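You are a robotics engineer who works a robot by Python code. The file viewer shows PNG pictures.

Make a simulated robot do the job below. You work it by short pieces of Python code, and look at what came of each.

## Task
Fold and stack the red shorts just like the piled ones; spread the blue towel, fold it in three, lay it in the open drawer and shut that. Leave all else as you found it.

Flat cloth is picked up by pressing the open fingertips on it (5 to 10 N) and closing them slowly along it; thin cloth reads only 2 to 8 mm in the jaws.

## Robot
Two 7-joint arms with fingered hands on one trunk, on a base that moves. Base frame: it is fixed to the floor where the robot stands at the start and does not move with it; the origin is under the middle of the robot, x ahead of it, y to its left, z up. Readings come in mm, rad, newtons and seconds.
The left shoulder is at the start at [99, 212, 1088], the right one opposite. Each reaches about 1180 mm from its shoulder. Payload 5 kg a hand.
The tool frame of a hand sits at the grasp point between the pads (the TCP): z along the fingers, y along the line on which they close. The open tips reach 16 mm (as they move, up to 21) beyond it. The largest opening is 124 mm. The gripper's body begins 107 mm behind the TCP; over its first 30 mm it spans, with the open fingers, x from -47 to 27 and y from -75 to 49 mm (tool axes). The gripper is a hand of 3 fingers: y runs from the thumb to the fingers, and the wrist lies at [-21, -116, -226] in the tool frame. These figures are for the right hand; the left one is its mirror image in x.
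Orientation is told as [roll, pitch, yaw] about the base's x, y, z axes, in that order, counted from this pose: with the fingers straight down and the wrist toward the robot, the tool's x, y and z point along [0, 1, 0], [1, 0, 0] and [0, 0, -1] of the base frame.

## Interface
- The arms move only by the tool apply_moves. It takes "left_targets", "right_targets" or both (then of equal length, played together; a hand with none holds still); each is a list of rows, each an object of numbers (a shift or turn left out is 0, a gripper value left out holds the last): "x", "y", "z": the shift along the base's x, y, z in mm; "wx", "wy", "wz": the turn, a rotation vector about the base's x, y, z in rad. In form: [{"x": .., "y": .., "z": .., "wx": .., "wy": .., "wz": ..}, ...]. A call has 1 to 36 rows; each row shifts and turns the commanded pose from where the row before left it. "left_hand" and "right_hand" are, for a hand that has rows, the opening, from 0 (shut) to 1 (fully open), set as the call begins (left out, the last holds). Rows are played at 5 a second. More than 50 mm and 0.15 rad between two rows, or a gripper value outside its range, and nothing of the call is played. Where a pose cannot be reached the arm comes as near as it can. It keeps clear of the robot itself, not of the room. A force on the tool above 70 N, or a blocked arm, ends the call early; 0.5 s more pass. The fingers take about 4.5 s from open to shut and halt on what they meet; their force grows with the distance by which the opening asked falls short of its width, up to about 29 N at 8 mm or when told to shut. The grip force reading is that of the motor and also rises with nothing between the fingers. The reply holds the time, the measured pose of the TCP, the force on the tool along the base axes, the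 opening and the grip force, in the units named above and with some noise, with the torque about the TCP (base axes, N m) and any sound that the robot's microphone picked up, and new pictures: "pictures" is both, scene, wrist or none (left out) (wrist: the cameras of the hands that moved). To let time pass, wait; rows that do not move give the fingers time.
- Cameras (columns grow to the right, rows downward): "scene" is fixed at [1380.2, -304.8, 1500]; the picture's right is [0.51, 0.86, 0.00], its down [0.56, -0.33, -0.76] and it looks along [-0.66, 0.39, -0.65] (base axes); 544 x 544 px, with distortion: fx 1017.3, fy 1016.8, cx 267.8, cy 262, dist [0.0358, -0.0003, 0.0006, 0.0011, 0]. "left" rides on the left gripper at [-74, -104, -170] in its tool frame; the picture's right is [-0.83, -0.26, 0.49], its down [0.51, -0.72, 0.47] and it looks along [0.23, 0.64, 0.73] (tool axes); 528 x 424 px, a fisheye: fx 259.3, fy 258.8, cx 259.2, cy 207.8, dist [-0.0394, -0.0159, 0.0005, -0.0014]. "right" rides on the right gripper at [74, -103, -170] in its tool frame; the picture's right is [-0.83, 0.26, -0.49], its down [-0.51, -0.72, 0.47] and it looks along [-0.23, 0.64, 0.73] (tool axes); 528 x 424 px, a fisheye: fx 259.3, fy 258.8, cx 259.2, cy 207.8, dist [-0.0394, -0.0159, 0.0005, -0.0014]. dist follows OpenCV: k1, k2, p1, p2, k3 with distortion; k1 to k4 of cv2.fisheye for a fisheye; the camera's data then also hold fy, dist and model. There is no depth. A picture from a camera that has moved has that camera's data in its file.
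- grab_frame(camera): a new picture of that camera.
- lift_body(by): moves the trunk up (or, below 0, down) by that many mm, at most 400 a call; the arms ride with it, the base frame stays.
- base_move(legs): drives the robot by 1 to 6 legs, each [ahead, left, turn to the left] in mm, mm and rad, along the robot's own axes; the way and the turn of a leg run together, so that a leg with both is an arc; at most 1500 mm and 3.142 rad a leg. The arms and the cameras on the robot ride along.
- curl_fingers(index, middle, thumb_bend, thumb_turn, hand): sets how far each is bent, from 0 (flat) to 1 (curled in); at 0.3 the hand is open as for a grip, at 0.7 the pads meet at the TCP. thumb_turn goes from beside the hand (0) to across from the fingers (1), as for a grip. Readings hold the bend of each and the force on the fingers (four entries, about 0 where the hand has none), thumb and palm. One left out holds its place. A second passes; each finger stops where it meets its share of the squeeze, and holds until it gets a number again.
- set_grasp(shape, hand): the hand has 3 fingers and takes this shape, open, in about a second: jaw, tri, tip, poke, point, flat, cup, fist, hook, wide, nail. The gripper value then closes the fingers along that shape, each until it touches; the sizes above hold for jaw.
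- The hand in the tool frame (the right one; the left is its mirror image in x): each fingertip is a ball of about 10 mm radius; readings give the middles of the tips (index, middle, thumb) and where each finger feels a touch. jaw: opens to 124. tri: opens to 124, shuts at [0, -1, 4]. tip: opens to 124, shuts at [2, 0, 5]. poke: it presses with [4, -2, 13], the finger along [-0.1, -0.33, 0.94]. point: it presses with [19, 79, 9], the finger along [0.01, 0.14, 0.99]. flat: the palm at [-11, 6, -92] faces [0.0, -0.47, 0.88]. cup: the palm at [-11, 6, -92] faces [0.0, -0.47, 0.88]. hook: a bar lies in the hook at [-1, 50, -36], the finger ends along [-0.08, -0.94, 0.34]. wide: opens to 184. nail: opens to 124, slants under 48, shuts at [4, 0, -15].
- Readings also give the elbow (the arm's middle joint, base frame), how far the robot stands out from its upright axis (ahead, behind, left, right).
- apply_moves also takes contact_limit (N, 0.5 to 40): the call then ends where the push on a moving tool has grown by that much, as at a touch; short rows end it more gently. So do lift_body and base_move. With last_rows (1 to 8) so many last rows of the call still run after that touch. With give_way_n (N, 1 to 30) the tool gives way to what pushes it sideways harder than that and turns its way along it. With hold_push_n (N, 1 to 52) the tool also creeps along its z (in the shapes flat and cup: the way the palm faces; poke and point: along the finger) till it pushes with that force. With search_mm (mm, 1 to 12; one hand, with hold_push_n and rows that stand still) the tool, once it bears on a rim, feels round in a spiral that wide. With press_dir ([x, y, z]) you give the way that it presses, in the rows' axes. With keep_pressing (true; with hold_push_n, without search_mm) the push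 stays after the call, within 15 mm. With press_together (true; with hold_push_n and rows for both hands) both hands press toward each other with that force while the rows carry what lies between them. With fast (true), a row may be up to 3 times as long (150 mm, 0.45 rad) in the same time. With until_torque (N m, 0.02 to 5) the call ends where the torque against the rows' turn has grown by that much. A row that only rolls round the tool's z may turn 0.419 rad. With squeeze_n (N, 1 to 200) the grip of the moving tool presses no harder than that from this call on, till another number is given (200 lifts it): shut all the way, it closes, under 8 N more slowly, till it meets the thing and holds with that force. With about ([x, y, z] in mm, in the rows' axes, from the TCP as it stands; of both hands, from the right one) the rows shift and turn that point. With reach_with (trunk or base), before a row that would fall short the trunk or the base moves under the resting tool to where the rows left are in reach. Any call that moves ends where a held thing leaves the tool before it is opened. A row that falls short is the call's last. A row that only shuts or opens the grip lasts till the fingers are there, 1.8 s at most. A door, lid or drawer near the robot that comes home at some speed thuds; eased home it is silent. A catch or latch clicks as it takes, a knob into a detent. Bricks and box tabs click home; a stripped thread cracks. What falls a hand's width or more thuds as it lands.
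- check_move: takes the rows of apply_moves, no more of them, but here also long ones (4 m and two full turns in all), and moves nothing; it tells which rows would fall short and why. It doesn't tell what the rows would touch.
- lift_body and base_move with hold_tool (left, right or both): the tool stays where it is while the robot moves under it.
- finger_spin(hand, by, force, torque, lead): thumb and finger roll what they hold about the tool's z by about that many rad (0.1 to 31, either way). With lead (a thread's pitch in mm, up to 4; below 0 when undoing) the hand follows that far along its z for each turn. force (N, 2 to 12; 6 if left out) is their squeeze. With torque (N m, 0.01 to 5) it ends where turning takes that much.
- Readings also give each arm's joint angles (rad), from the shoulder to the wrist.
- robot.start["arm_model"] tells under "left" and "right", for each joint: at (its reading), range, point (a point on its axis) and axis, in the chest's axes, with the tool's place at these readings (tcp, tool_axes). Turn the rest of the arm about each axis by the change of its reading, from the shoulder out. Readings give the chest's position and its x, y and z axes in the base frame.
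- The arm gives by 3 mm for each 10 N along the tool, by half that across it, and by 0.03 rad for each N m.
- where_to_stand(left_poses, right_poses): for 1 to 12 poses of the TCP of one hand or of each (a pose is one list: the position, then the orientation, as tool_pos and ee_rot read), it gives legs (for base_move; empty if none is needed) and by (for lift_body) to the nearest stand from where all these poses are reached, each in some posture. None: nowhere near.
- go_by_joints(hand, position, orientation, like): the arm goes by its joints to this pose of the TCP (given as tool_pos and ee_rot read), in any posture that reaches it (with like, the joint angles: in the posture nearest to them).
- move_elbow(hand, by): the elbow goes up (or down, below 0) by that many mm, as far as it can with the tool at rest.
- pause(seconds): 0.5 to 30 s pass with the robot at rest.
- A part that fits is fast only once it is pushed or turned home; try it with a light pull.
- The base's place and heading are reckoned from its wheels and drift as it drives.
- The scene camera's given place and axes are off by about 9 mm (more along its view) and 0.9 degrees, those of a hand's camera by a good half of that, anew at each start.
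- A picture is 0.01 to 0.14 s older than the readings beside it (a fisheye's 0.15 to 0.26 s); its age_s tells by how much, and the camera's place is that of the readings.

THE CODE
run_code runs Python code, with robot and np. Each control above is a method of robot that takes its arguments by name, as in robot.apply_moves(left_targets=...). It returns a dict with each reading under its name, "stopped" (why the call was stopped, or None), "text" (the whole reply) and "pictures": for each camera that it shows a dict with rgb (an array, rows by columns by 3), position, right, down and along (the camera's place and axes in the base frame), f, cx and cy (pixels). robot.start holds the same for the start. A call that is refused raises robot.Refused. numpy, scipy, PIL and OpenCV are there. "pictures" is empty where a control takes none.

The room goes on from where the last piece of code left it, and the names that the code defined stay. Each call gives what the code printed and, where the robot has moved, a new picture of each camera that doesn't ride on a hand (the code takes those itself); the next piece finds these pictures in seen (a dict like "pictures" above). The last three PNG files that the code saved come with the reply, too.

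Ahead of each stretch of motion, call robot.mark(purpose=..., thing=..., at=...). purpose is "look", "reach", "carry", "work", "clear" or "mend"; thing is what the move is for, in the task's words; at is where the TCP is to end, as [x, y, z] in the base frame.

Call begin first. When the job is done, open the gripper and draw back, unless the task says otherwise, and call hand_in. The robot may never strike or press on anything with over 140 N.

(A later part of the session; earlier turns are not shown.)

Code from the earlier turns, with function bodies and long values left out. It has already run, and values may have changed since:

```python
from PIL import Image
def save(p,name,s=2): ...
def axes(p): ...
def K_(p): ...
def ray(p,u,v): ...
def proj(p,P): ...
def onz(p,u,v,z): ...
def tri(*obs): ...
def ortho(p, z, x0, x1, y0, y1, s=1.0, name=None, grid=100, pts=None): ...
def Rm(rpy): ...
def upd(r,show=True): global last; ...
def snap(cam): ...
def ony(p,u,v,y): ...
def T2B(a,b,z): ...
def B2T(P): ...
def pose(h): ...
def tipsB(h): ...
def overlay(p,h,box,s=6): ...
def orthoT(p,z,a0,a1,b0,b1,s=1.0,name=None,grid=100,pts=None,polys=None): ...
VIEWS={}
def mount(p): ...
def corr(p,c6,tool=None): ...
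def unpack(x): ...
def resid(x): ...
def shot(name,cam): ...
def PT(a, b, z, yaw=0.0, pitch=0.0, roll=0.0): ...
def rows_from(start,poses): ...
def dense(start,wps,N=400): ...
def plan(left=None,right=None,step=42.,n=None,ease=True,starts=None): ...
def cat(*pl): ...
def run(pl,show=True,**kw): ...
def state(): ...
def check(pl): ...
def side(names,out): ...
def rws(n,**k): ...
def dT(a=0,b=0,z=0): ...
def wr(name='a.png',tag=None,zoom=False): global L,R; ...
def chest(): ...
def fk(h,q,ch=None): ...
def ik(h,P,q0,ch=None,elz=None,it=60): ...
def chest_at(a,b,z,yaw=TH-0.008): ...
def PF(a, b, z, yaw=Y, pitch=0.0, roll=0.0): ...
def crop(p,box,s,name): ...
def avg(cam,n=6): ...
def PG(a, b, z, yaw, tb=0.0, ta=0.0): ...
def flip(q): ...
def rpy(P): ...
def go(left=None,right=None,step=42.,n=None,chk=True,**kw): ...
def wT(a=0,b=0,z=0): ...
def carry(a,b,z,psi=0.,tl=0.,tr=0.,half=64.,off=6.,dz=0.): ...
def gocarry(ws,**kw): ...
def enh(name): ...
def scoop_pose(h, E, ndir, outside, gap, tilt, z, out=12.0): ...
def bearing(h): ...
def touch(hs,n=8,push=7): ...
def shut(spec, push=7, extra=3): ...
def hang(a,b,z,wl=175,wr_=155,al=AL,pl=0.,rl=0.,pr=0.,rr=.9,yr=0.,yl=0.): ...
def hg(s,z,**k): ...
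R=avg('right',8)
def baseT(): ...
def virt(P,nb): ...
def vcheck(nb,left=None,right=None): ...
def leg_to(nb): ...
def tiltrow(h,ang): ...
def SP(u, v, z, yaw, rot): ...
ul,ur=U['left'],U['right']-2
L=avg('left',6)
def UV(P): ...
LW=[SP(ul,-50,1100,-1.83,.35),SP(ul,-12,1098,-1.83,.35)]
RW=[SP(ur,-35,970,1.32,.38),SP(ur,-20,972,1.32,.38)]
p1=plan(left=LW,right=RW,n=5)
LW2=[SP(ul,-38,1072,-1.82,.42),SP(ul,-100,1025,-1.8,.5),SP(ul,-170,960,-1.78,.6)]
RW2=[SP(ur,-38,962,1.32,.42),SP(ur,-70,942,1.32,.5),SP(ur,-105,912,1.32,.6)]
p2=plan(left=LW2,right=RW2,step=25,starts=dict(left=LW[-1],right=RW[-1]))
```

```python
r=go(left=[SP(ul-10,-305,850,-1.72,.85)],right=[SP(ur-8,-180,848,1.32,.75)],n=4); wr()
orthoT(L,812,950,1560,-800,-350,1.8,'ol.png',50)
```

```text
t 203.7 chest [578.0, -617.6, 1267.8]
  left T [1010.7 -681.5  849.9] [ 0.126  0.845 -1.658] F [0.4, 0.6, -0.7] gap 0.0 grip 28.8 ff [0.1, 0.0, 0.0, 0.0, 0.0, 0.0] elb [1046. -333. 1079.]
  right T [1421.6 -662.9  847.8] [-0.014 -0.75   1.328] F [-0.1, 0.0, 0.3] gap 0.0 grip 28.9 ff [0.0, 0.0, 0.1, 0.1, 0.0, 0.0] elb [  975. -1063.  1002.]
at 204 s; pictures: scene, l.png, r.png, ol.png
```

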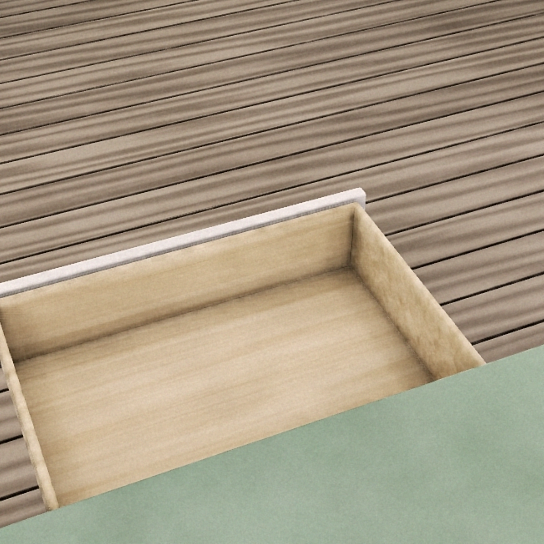

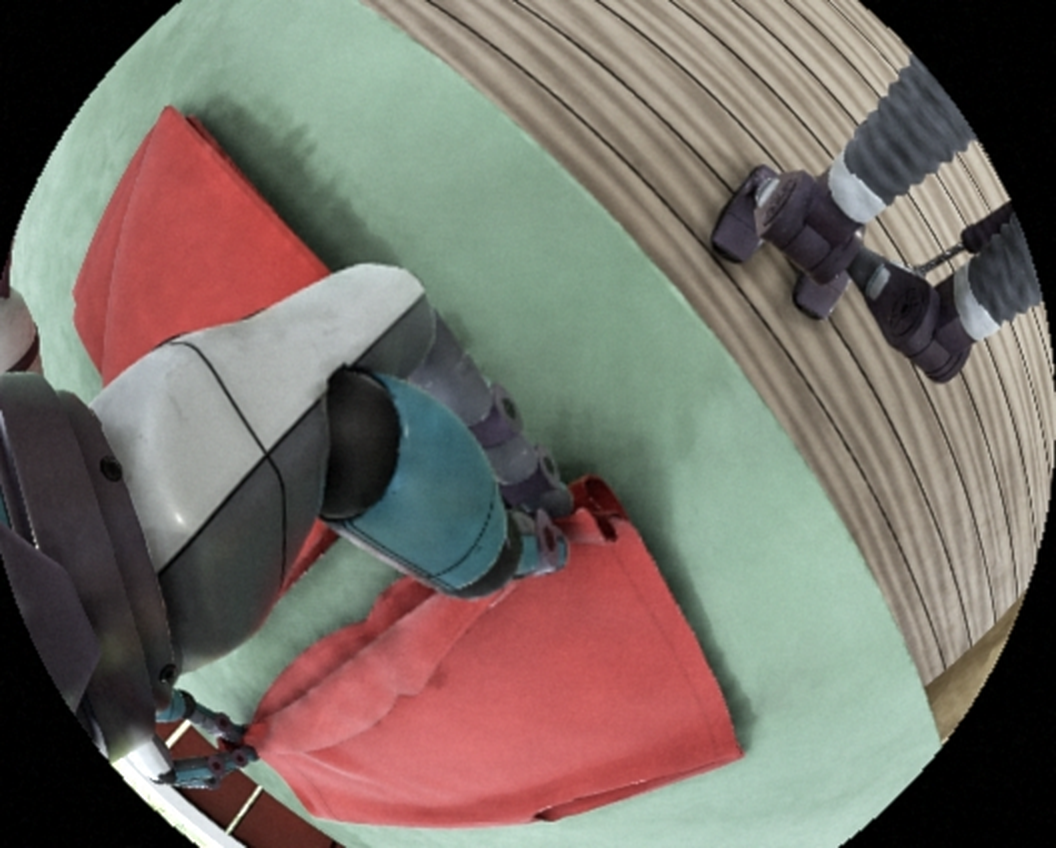

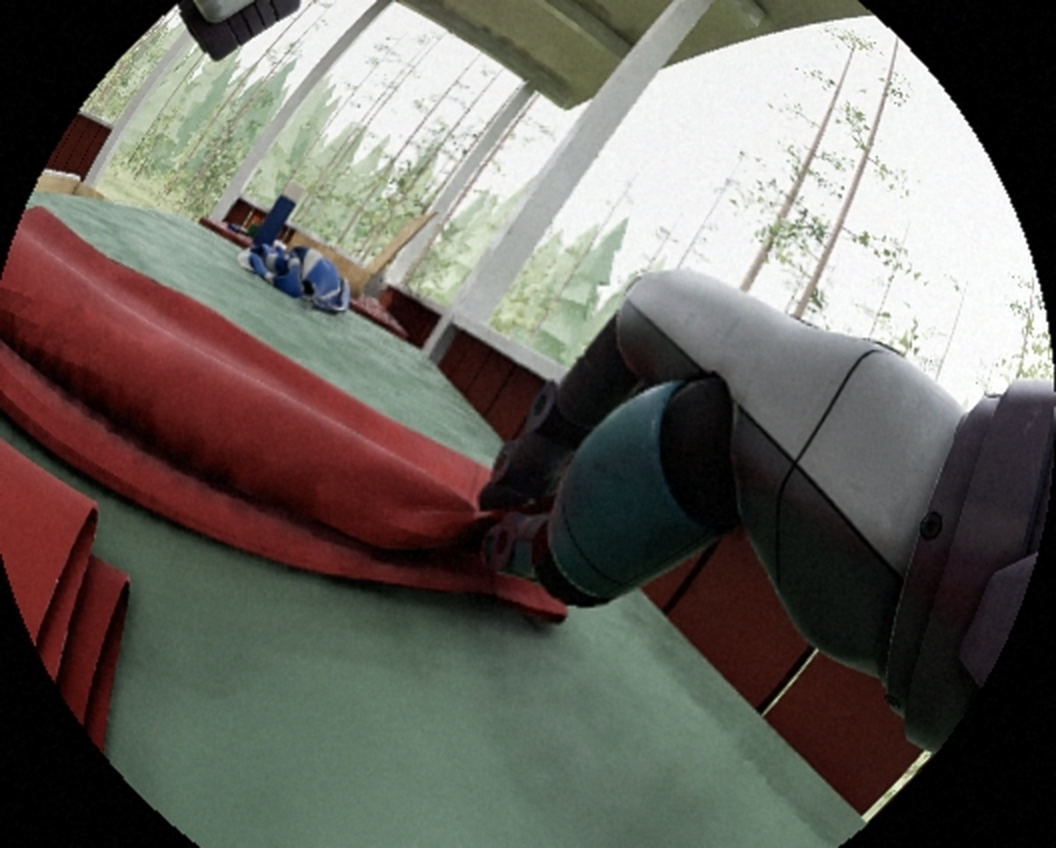

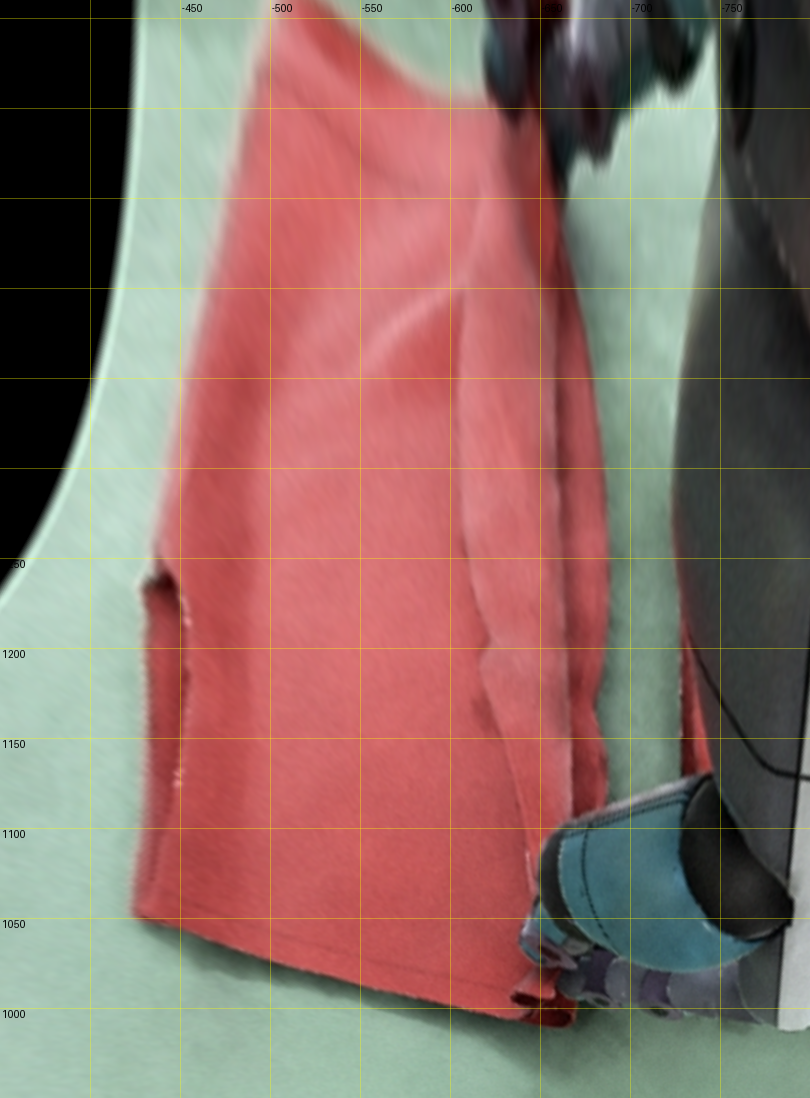

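```python
robot.mark(purpose='clear',thing='red shorts',at=list(T2B(1250,-640,1000).round()))
p0=dict(left_targets=rws(4,z=0),right_targets=rws(4,z=0))
LW=[SP(ul-10,-328,851,-1.72,.55),SP(ul-5,-325,900,-1.6,.4)];RW=[SP(ur-8,-215,845,1.32,.5),SP(ur-8,-225,900,1.2,.3)]
r=run(cat(p0,plan(left=LW,right=RW,step=25)),left_hand=.25,right_hand=.25,show=False)
r=go(left=[PT(1080,-520,980,-.9,.1),PT(1130,-400,1010,-.3,.1)],right=[PT(1330,-720,980,.7,-.1),PT(1200,-760,1010,.3,0)])
wr(tag='13')
orthoT(L,812,950,1560,-800,-350,1.5,'ol.png',50);orthoT(R,812,950,1560,-800,-350,1.5,'or.png',50);side(['ol.png','or.png'],'a.png');save(L,'l.png');save(R,'r.png')
```

```text
t 211.2 chest [578.2, -618.1, 1267.4]
  left T [1130.1 -399.7 1009.5] [ 0.     0.103 -0.298] F [0.4, 0.2, -0.5] gap 31.8 grip 0.0 ff [0.0, 0.0, 0.1, 0.0, 0.0, 0.0] elb [ 868.    9. 1065.]
  right T [1200.4 -759.6 1009.8] [ 0.002 -0.003  0.306] F [0.2, -0.2, 0.2] gap 33.0 grip 0.2 ff [0.1, 0.1, 0.1, 0.0, 0.0, 0.1] elb [  877. -1198.  1281.]
at 211 s; pictures: scene, a.png, l.png, r.png
```

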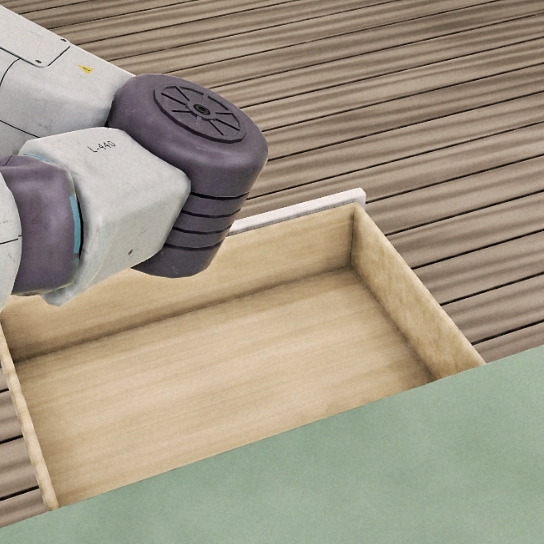

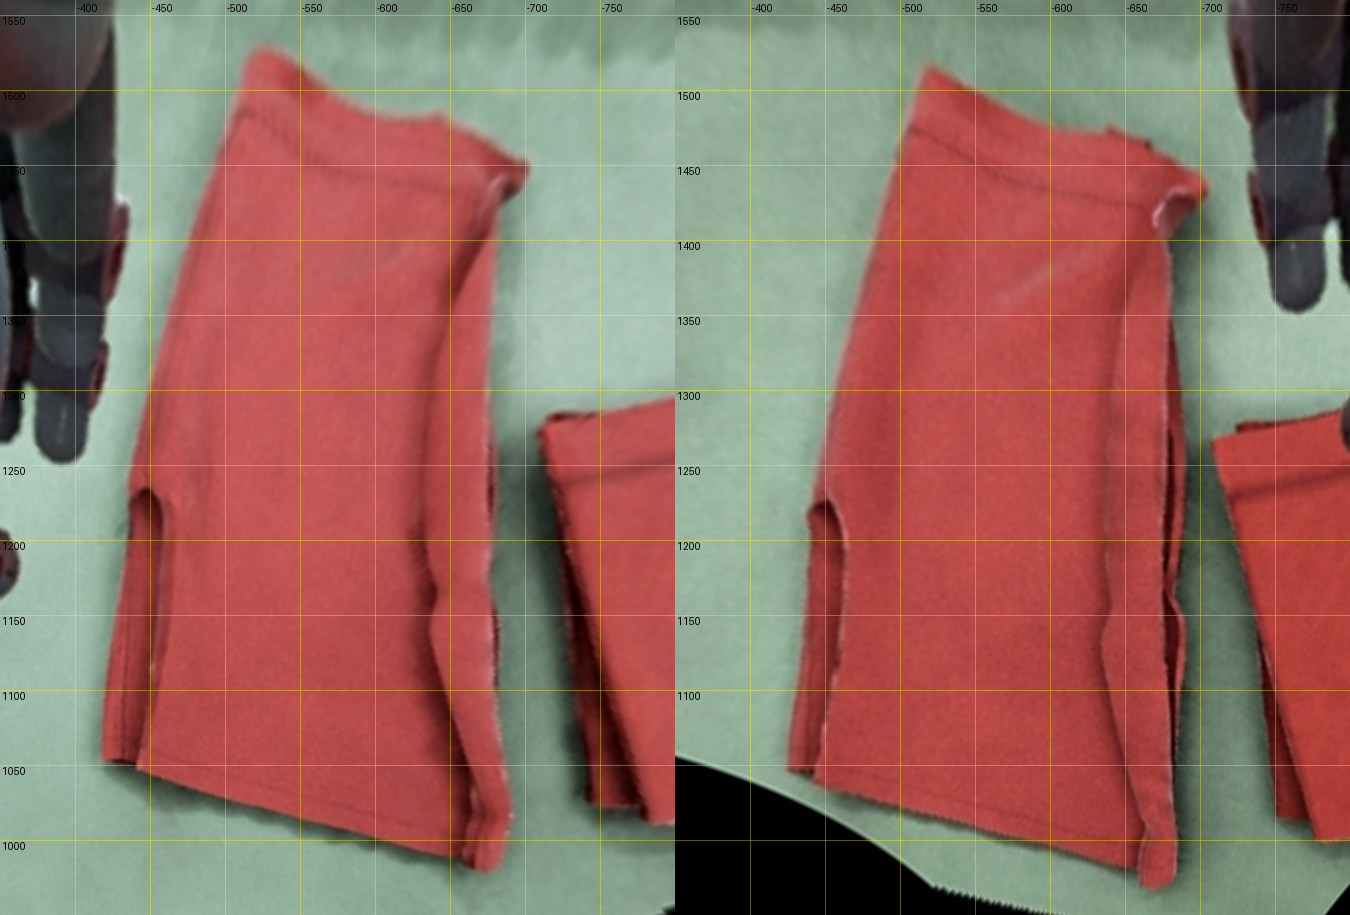

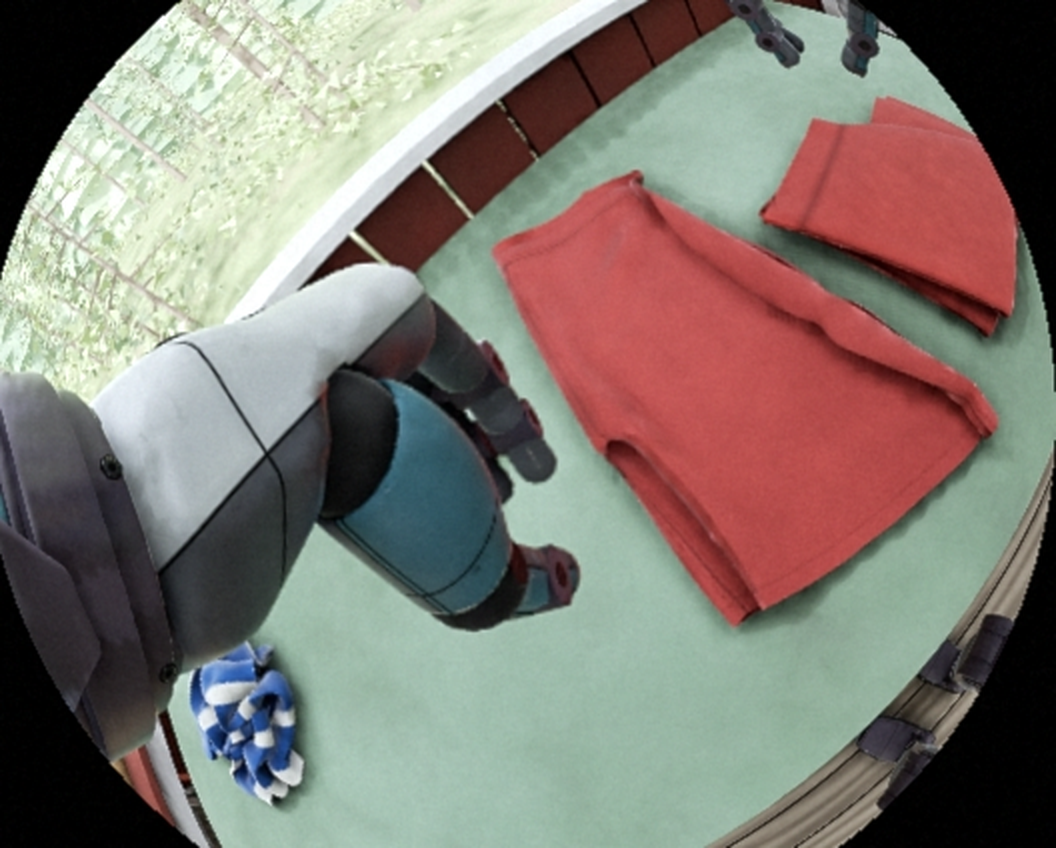

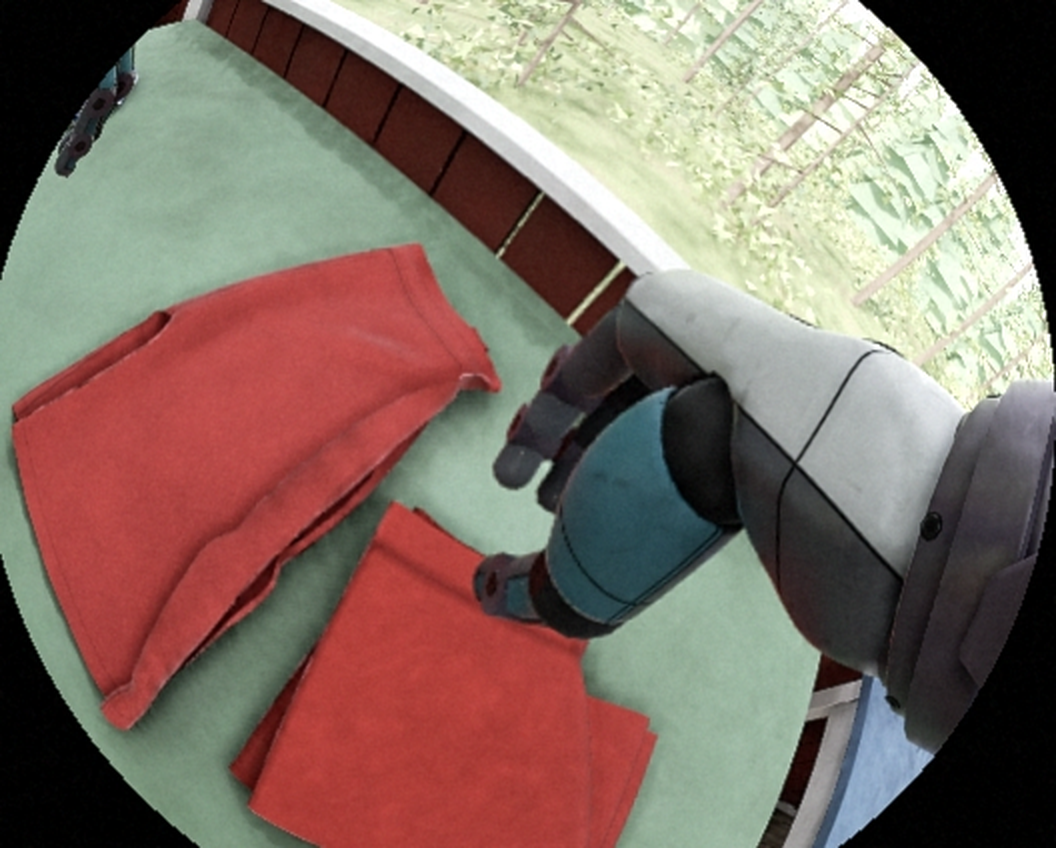

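```python
L=avg('left',6);R=avg('right',6)
orthoT(VIEWS['R11'],833,950,1350,-1100,-650,1.5,'o1.png',50);orthoT(L,833,950,1350,-1100,-650,1.5,'o2.png',50);orthoT(R,833,950,1350,-1100,-650,1.5,'o3.png',50);orthoT(VIEWS['R3'],833,950,1350,-1100,-650,1.5,'o0.png',50)
side(['o0.png','o1.png'],'a.png');side(['o2.png','o3.png'],'b.png')
for n,a,b in (('top far-left',(762,212),(393,504)),('top near-left',(1010,316),(248,806)),('low near-left',(988,336),(229,767)),('top waist right',(813,119),(588,640)),('hem right',(877,96),(649,718))):
    X,e=tri((L,a[0]/2-.25,a[1]/2-.25),(R,b[0]/2-.25,b[1]/2-.25)); print(n,B2T(X).round(),e)
Image.open('a.png').save('l.png');Image.open('b.png').save('r.png')
```

```text
top far-left [1265. -709.  825.] [6.5 6.5]
top near-left [1007. -775.  823.] [4.1 4.1]
low near-left [1020. -750.  805.] [4.4 4.4]
top waist right [1320. -927.  785.] [14. 14.]
hem right [ 1270. -1021.   805.] [3. 3.]
at 211 s; pictures: b.png, l.png, r.png
```

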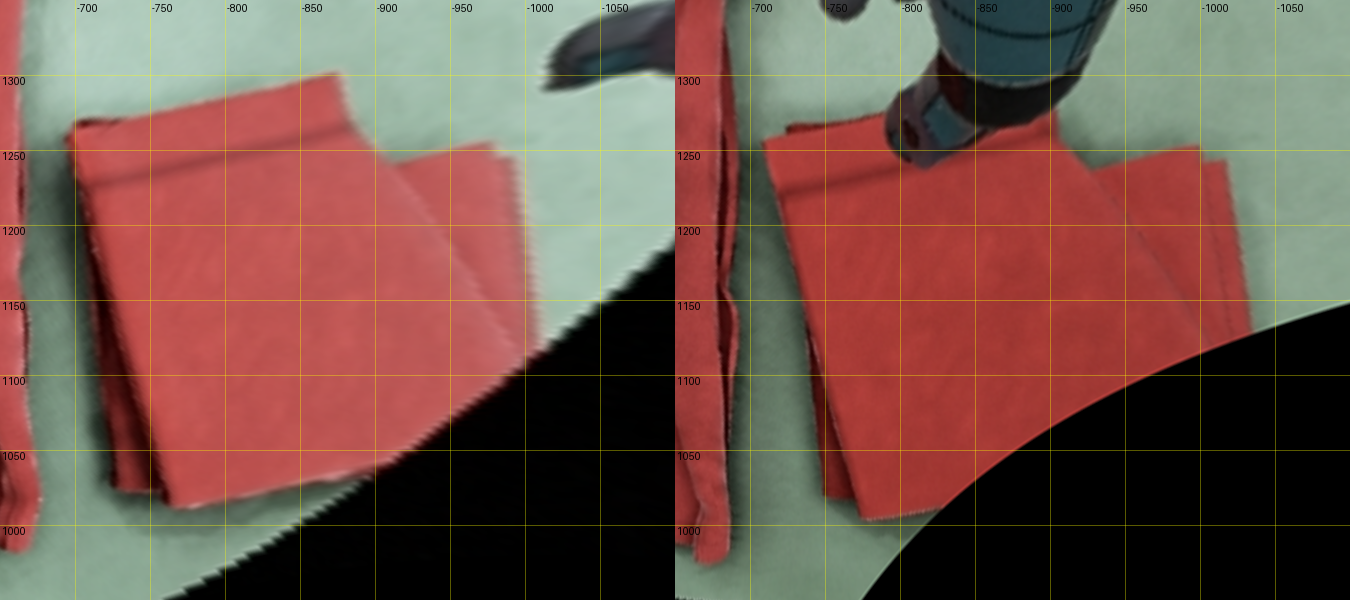

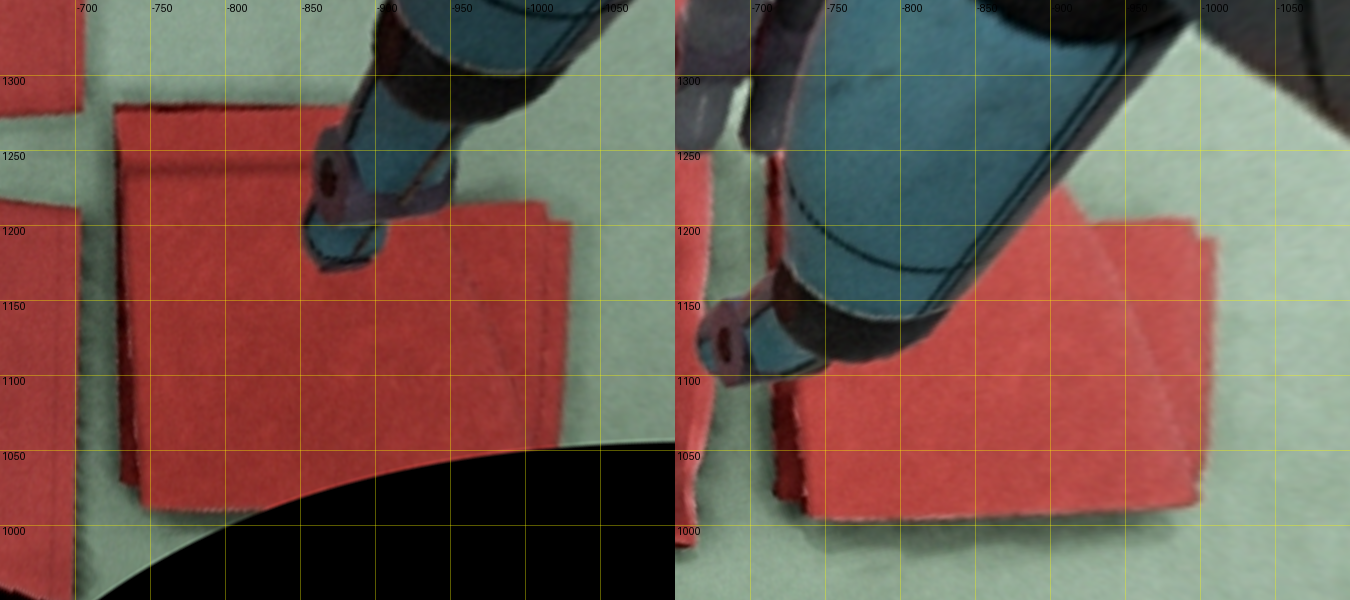

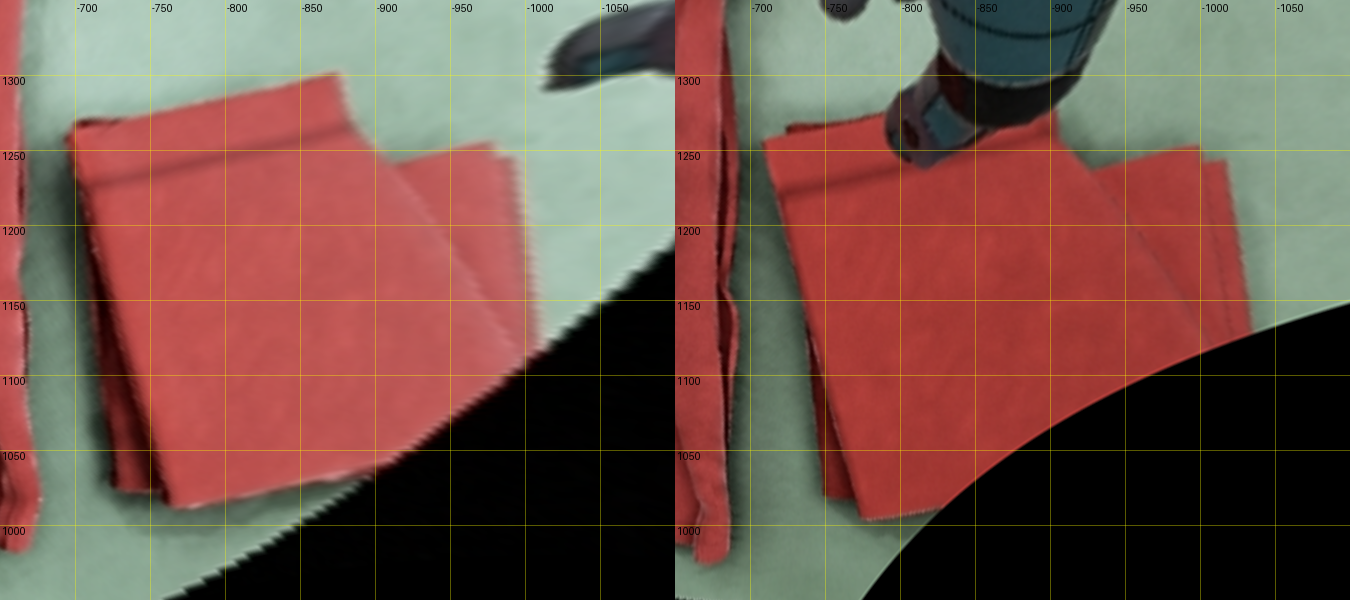

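```python
robot.mark(purpose='mend',thing='piled shorts',at=list(T2B(1112,-1035,822).round()))
r=go(right=[PT(1140,-1030,950,-.1),PT(1112,-1090,875,-.3)])
R=shot('R14','right'); orthoT(R,820,950,1350,-1150,-650,2,'or.png',50,pts=[B2T(t) for t in tipsB('right')]); save(R,'r.png')
```

```text
t 214.0 chest [578.4, -617.6, 1267.0]
  left T [1129.8 -399.7 1009.4] [ 0.002  0.103 -0.3  ] F [0.5, 0.3, -0.4] gap 31.8 grip 0.0 ff [0.1, 0.1, 0.0, 0.0, 0.1, 0.1] elb [ 868.   12. 1067.]
  right T [ 1111.7 -1089.3   874.6] [ 0.     0.003 -0.305] F [0.5, 0.0, 0.3] gap 33.0 grip 0.1 ff [0.1, 0.0, 0.0, 0.0, 0.0, 0.0] elb [  672. -1206.  1374.]
at 214 s; pictures: scene, or.png, r.png
```

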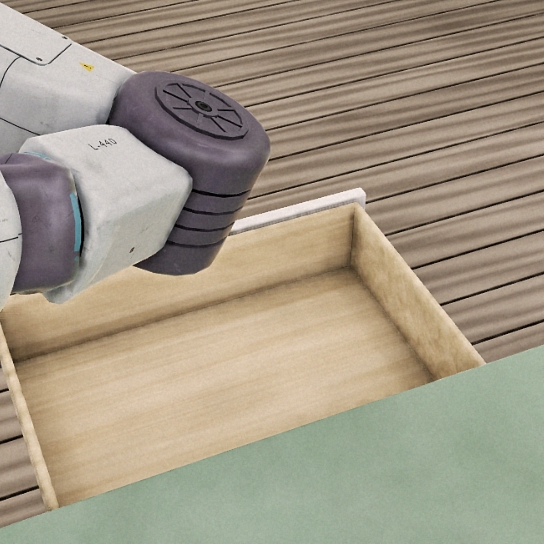

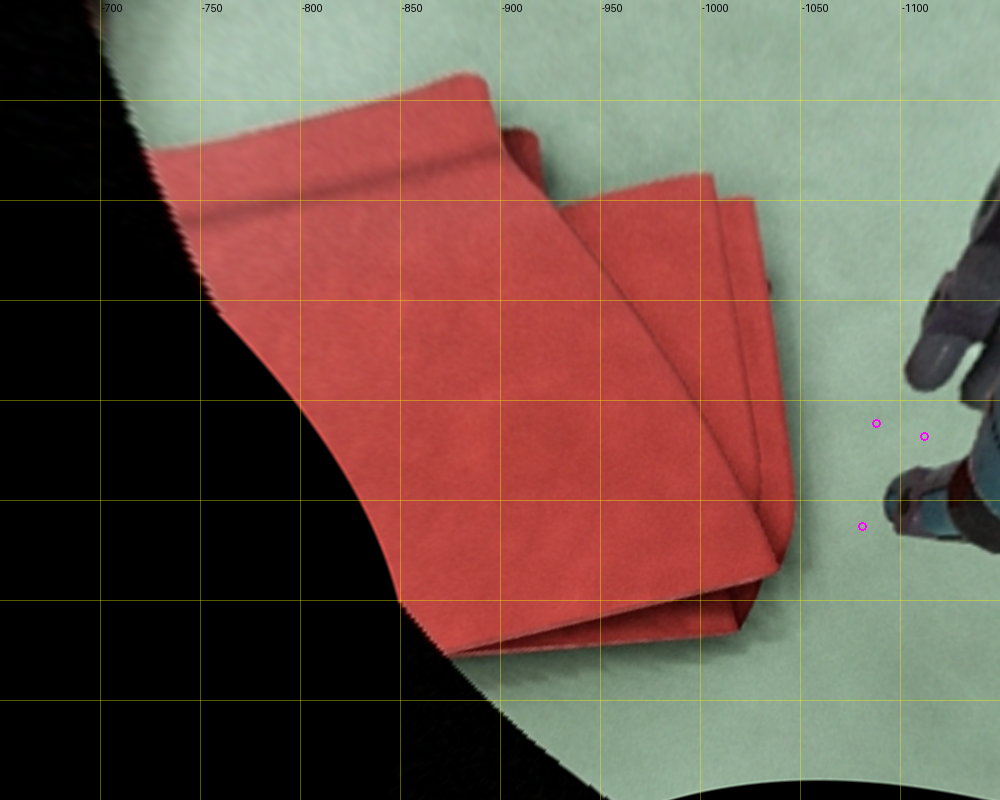

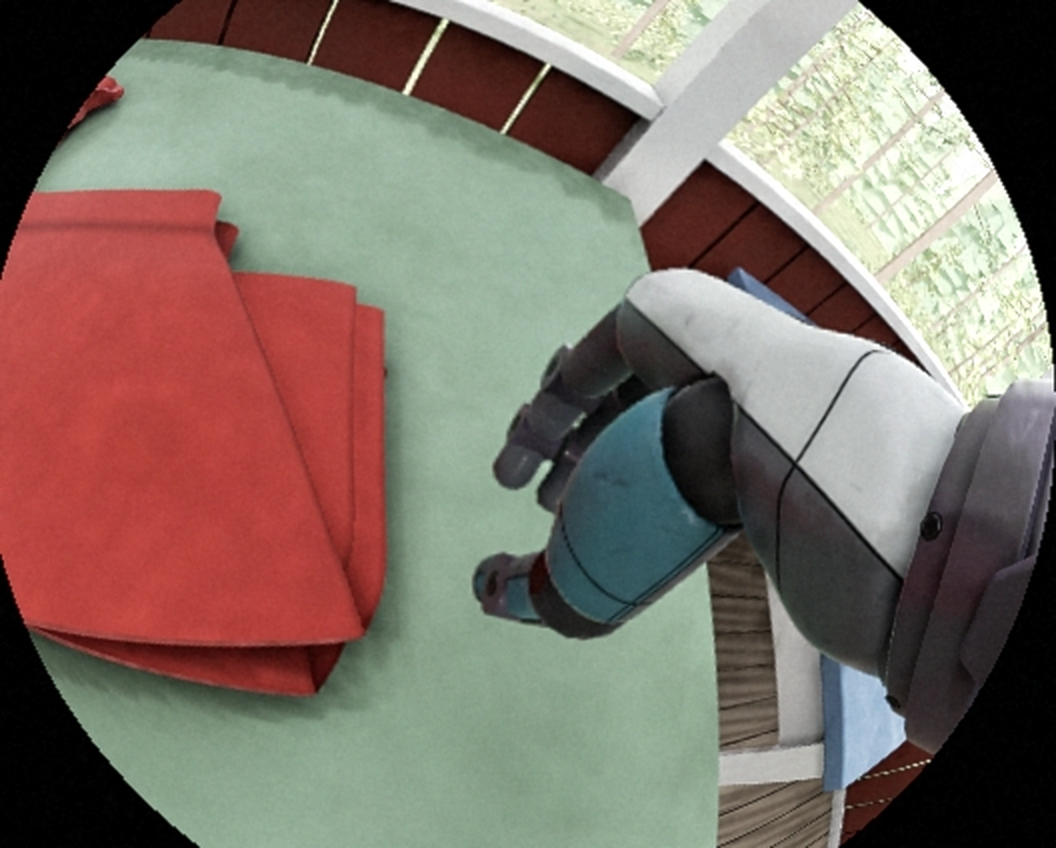

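```python
r=go(right=[PT(1230,-1040,885,-.1),PT(1310,-992,848,0)],show=False)
run(dict(right_targets=rws(7,z=-4)),contact_limit=2)
wr()
```

```text
t 218.1 chest [577.8, -617.8, 1268.1]
  left T [1129.6 -399.9 1009.5] [ 0.002  0.103 -0.3  ] F [0.2, 0.4, -0.4] gap 31.8 grip 0.0 ff [0.1, 0.0, 0.1, 0.0, 0.0, 0.0] elb [ 868.   11. 1068.]
  right T [1310.4 -992.3  825.5] [-0.002  0.     0.002] F [0.8, -0.3, 0.5] gap 32.2 grip 0.3 ff [0.0, 0.0, 0.1, 0.0, 0.5, 0.0] elb [  861. -1203.  1274.]
STOPPED stopped in row 7 (right hand): the force on the tool changed by as much as was asked; the commanded pose now lies on the row's line, as far along as the tool got
at 218 s; pictures: scene, l.png, r.png
```

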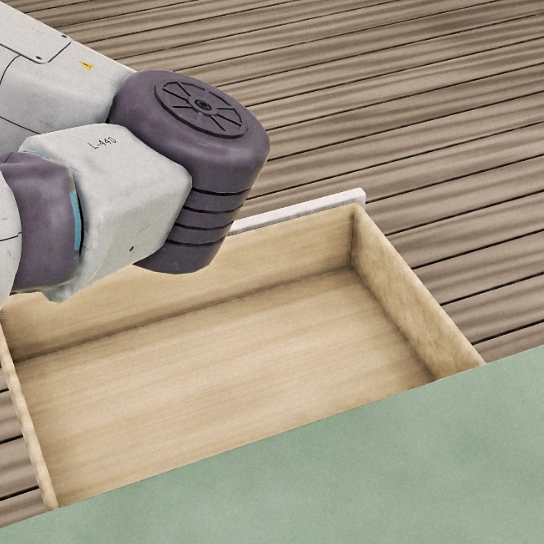

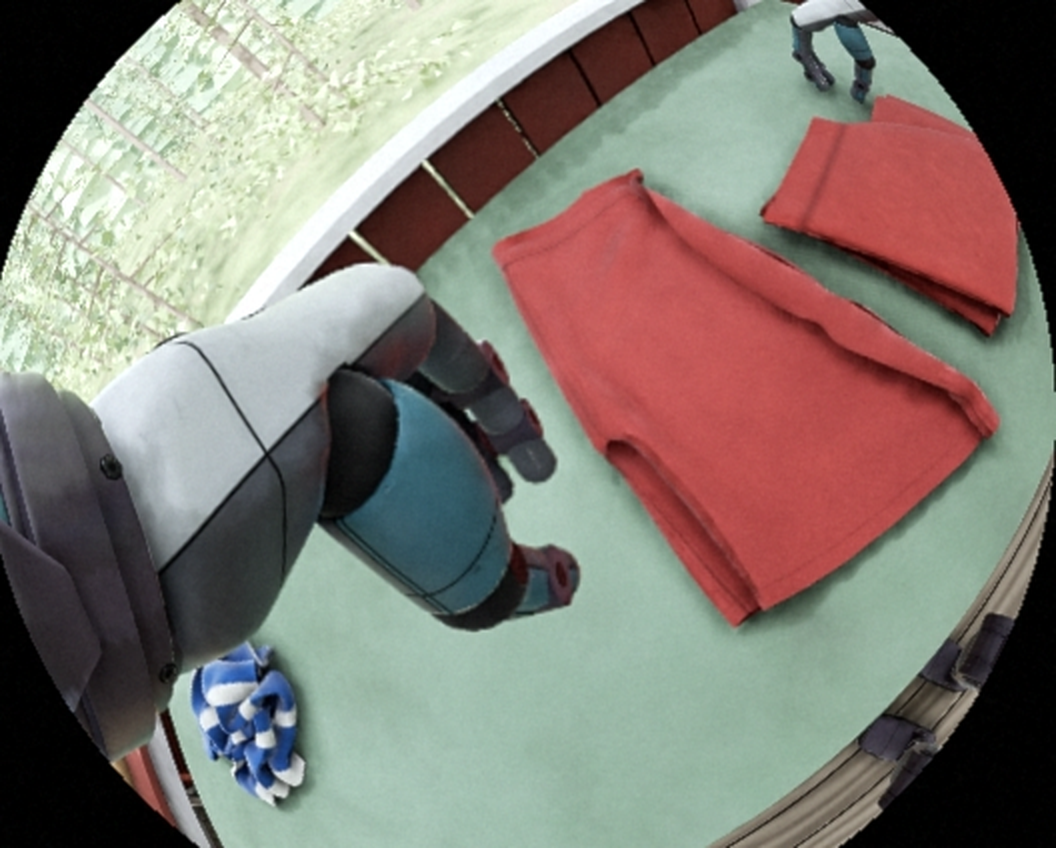

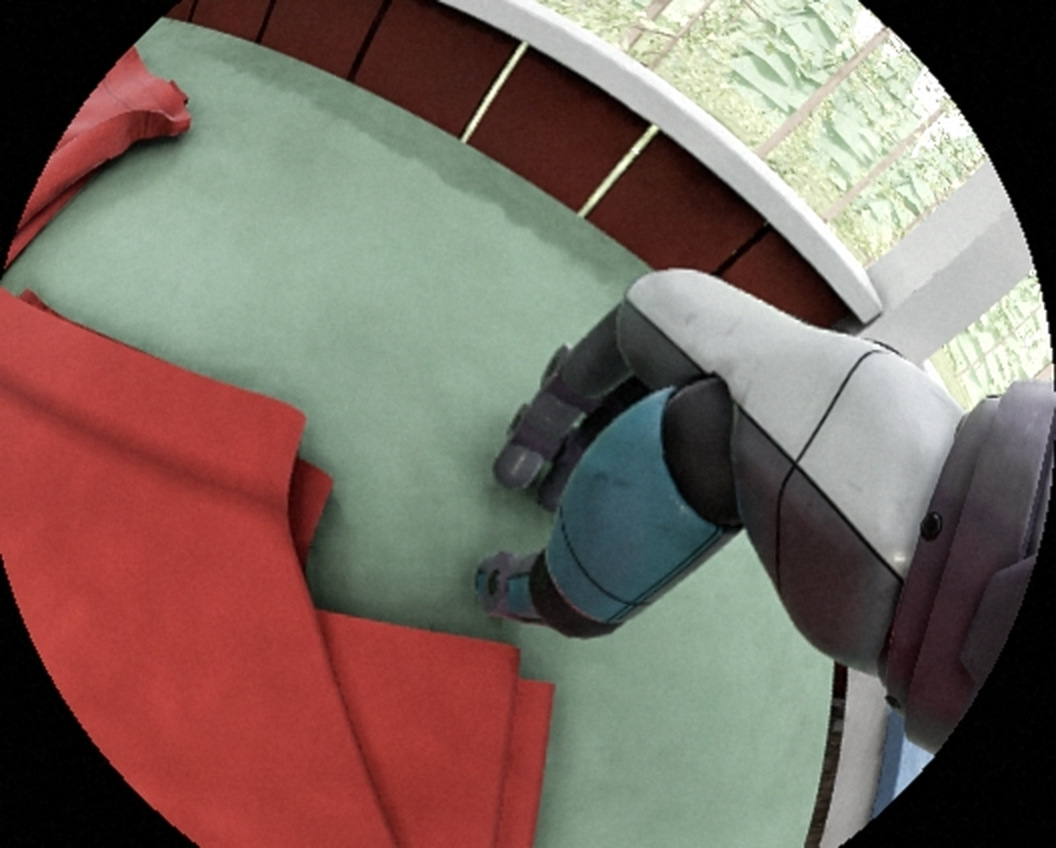

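```python
state()
import inspect
wr(tag='p0')
```

```text
t 218.1 chest [577.8, -617.8, 1268.1]
  left T [1129.6 -399.9 1009.5] [ 0.002  0.103 -0.3  ] F [0.2, 0.4, -0.4] gap 31.8 grip 0.0 ff [0.1, 0.0, 0.1, 0.0, 0.0, 0.0] elb [ 868.   11. 1068.]
  right T [1310.4 -992.3  825.5] [-0.002  0.     0.002] F [0.8, -0.3, 0.5] gap 32.2 grip 0.3 ff [0.0, 0.0, 0.1, 0.0, 0.5, 0.0] elb [  861. -1203.  1274.]
at 218 s; pictures: l.png, r.png
```

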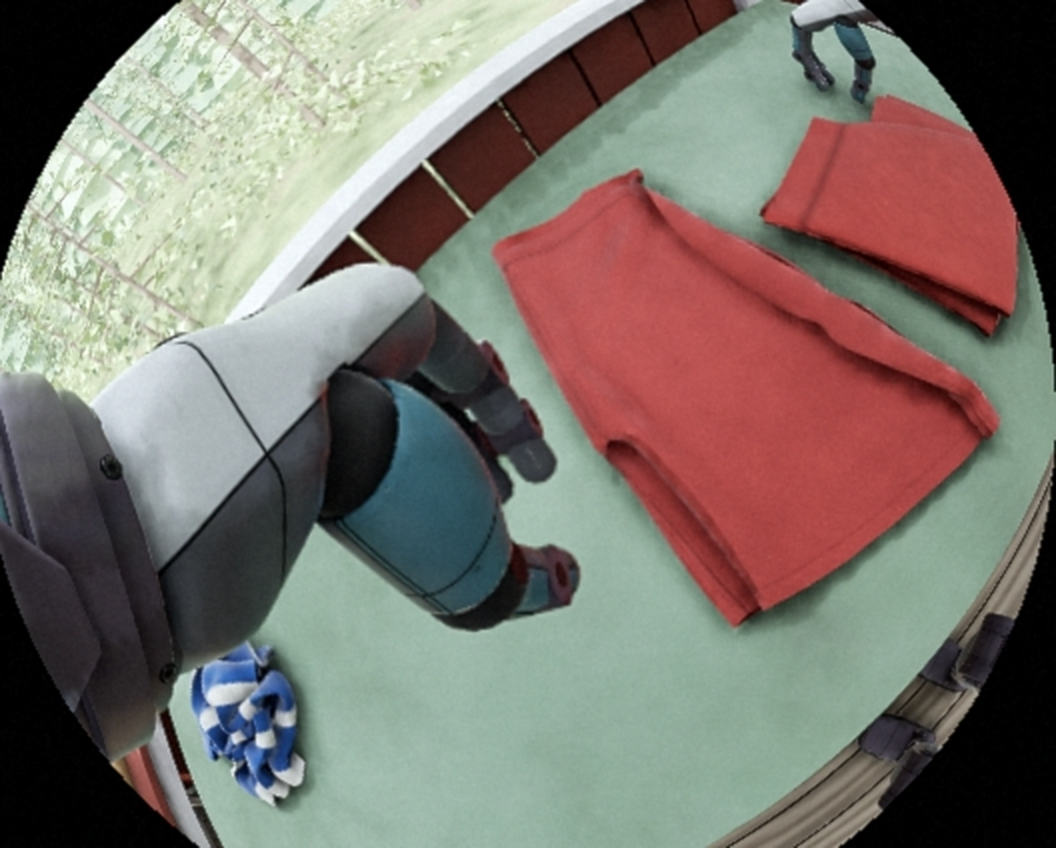

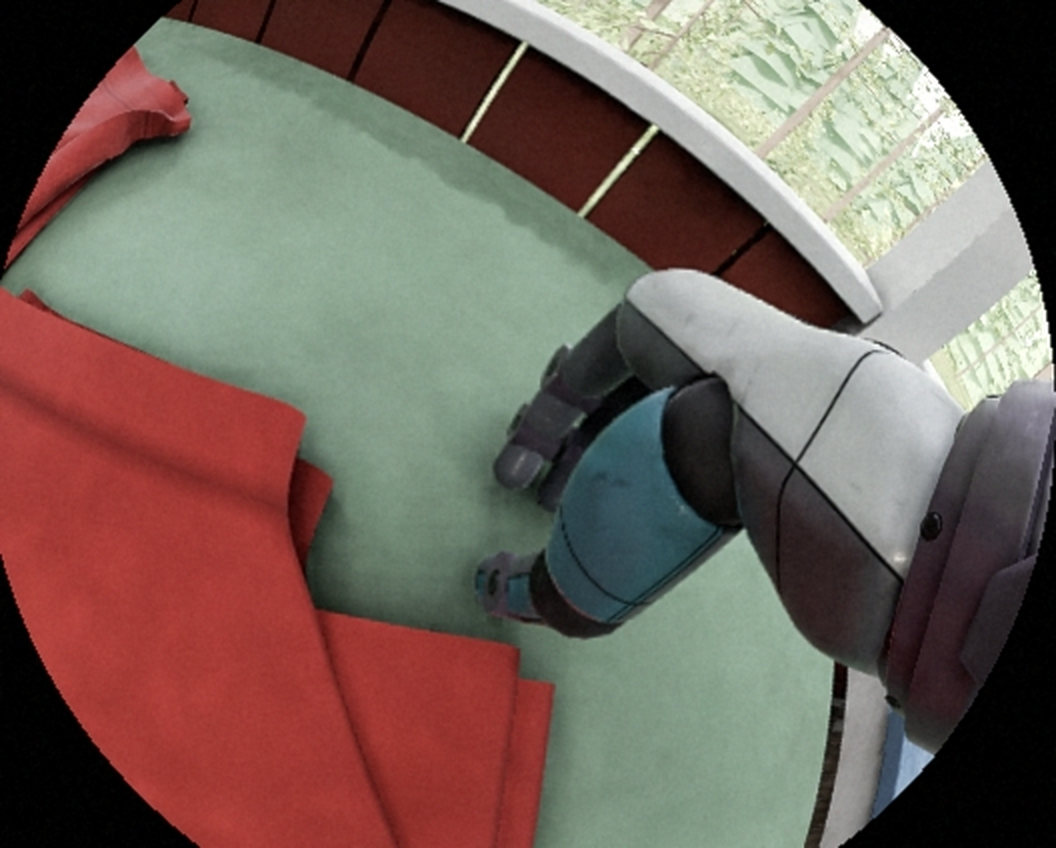

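```python
robot.mark(purpose='mend',thing='piled shorts',at=T2B(1275,-995,825).tolist())
run({'right_targets':[dT(-7,-0.5,0)]*5})
wr(tag='p1')
orthoT(L,826,950,1350,-1100,-650,2,'o.png',50)
```

```text
t 219.4 chest [577.7, -617.8, 1268.1]
  left T [1129.5 -399.7 1009.7] [ 0.002  0.103 -0.3  ] F [0.2, 0.2, -0.4] gap 31.8 grip 0.0 ff [0.1, 0.1, 0.0, 0.1, 0.0, 0.1] elb [ 868.   11. 1068.]
  right T [1275.  -995.1  825.6] [-0.002  0.     0.002] F [2.1, -1.3, 1.3] gap 32.8 grip 0.1 ff [0.0, 0.0, 0.0, 0.1, 2.4, 0.1] elb [  841. -1207.  1293.]
at 219 s; pictures: scene, l.png, r.png, o.png
```

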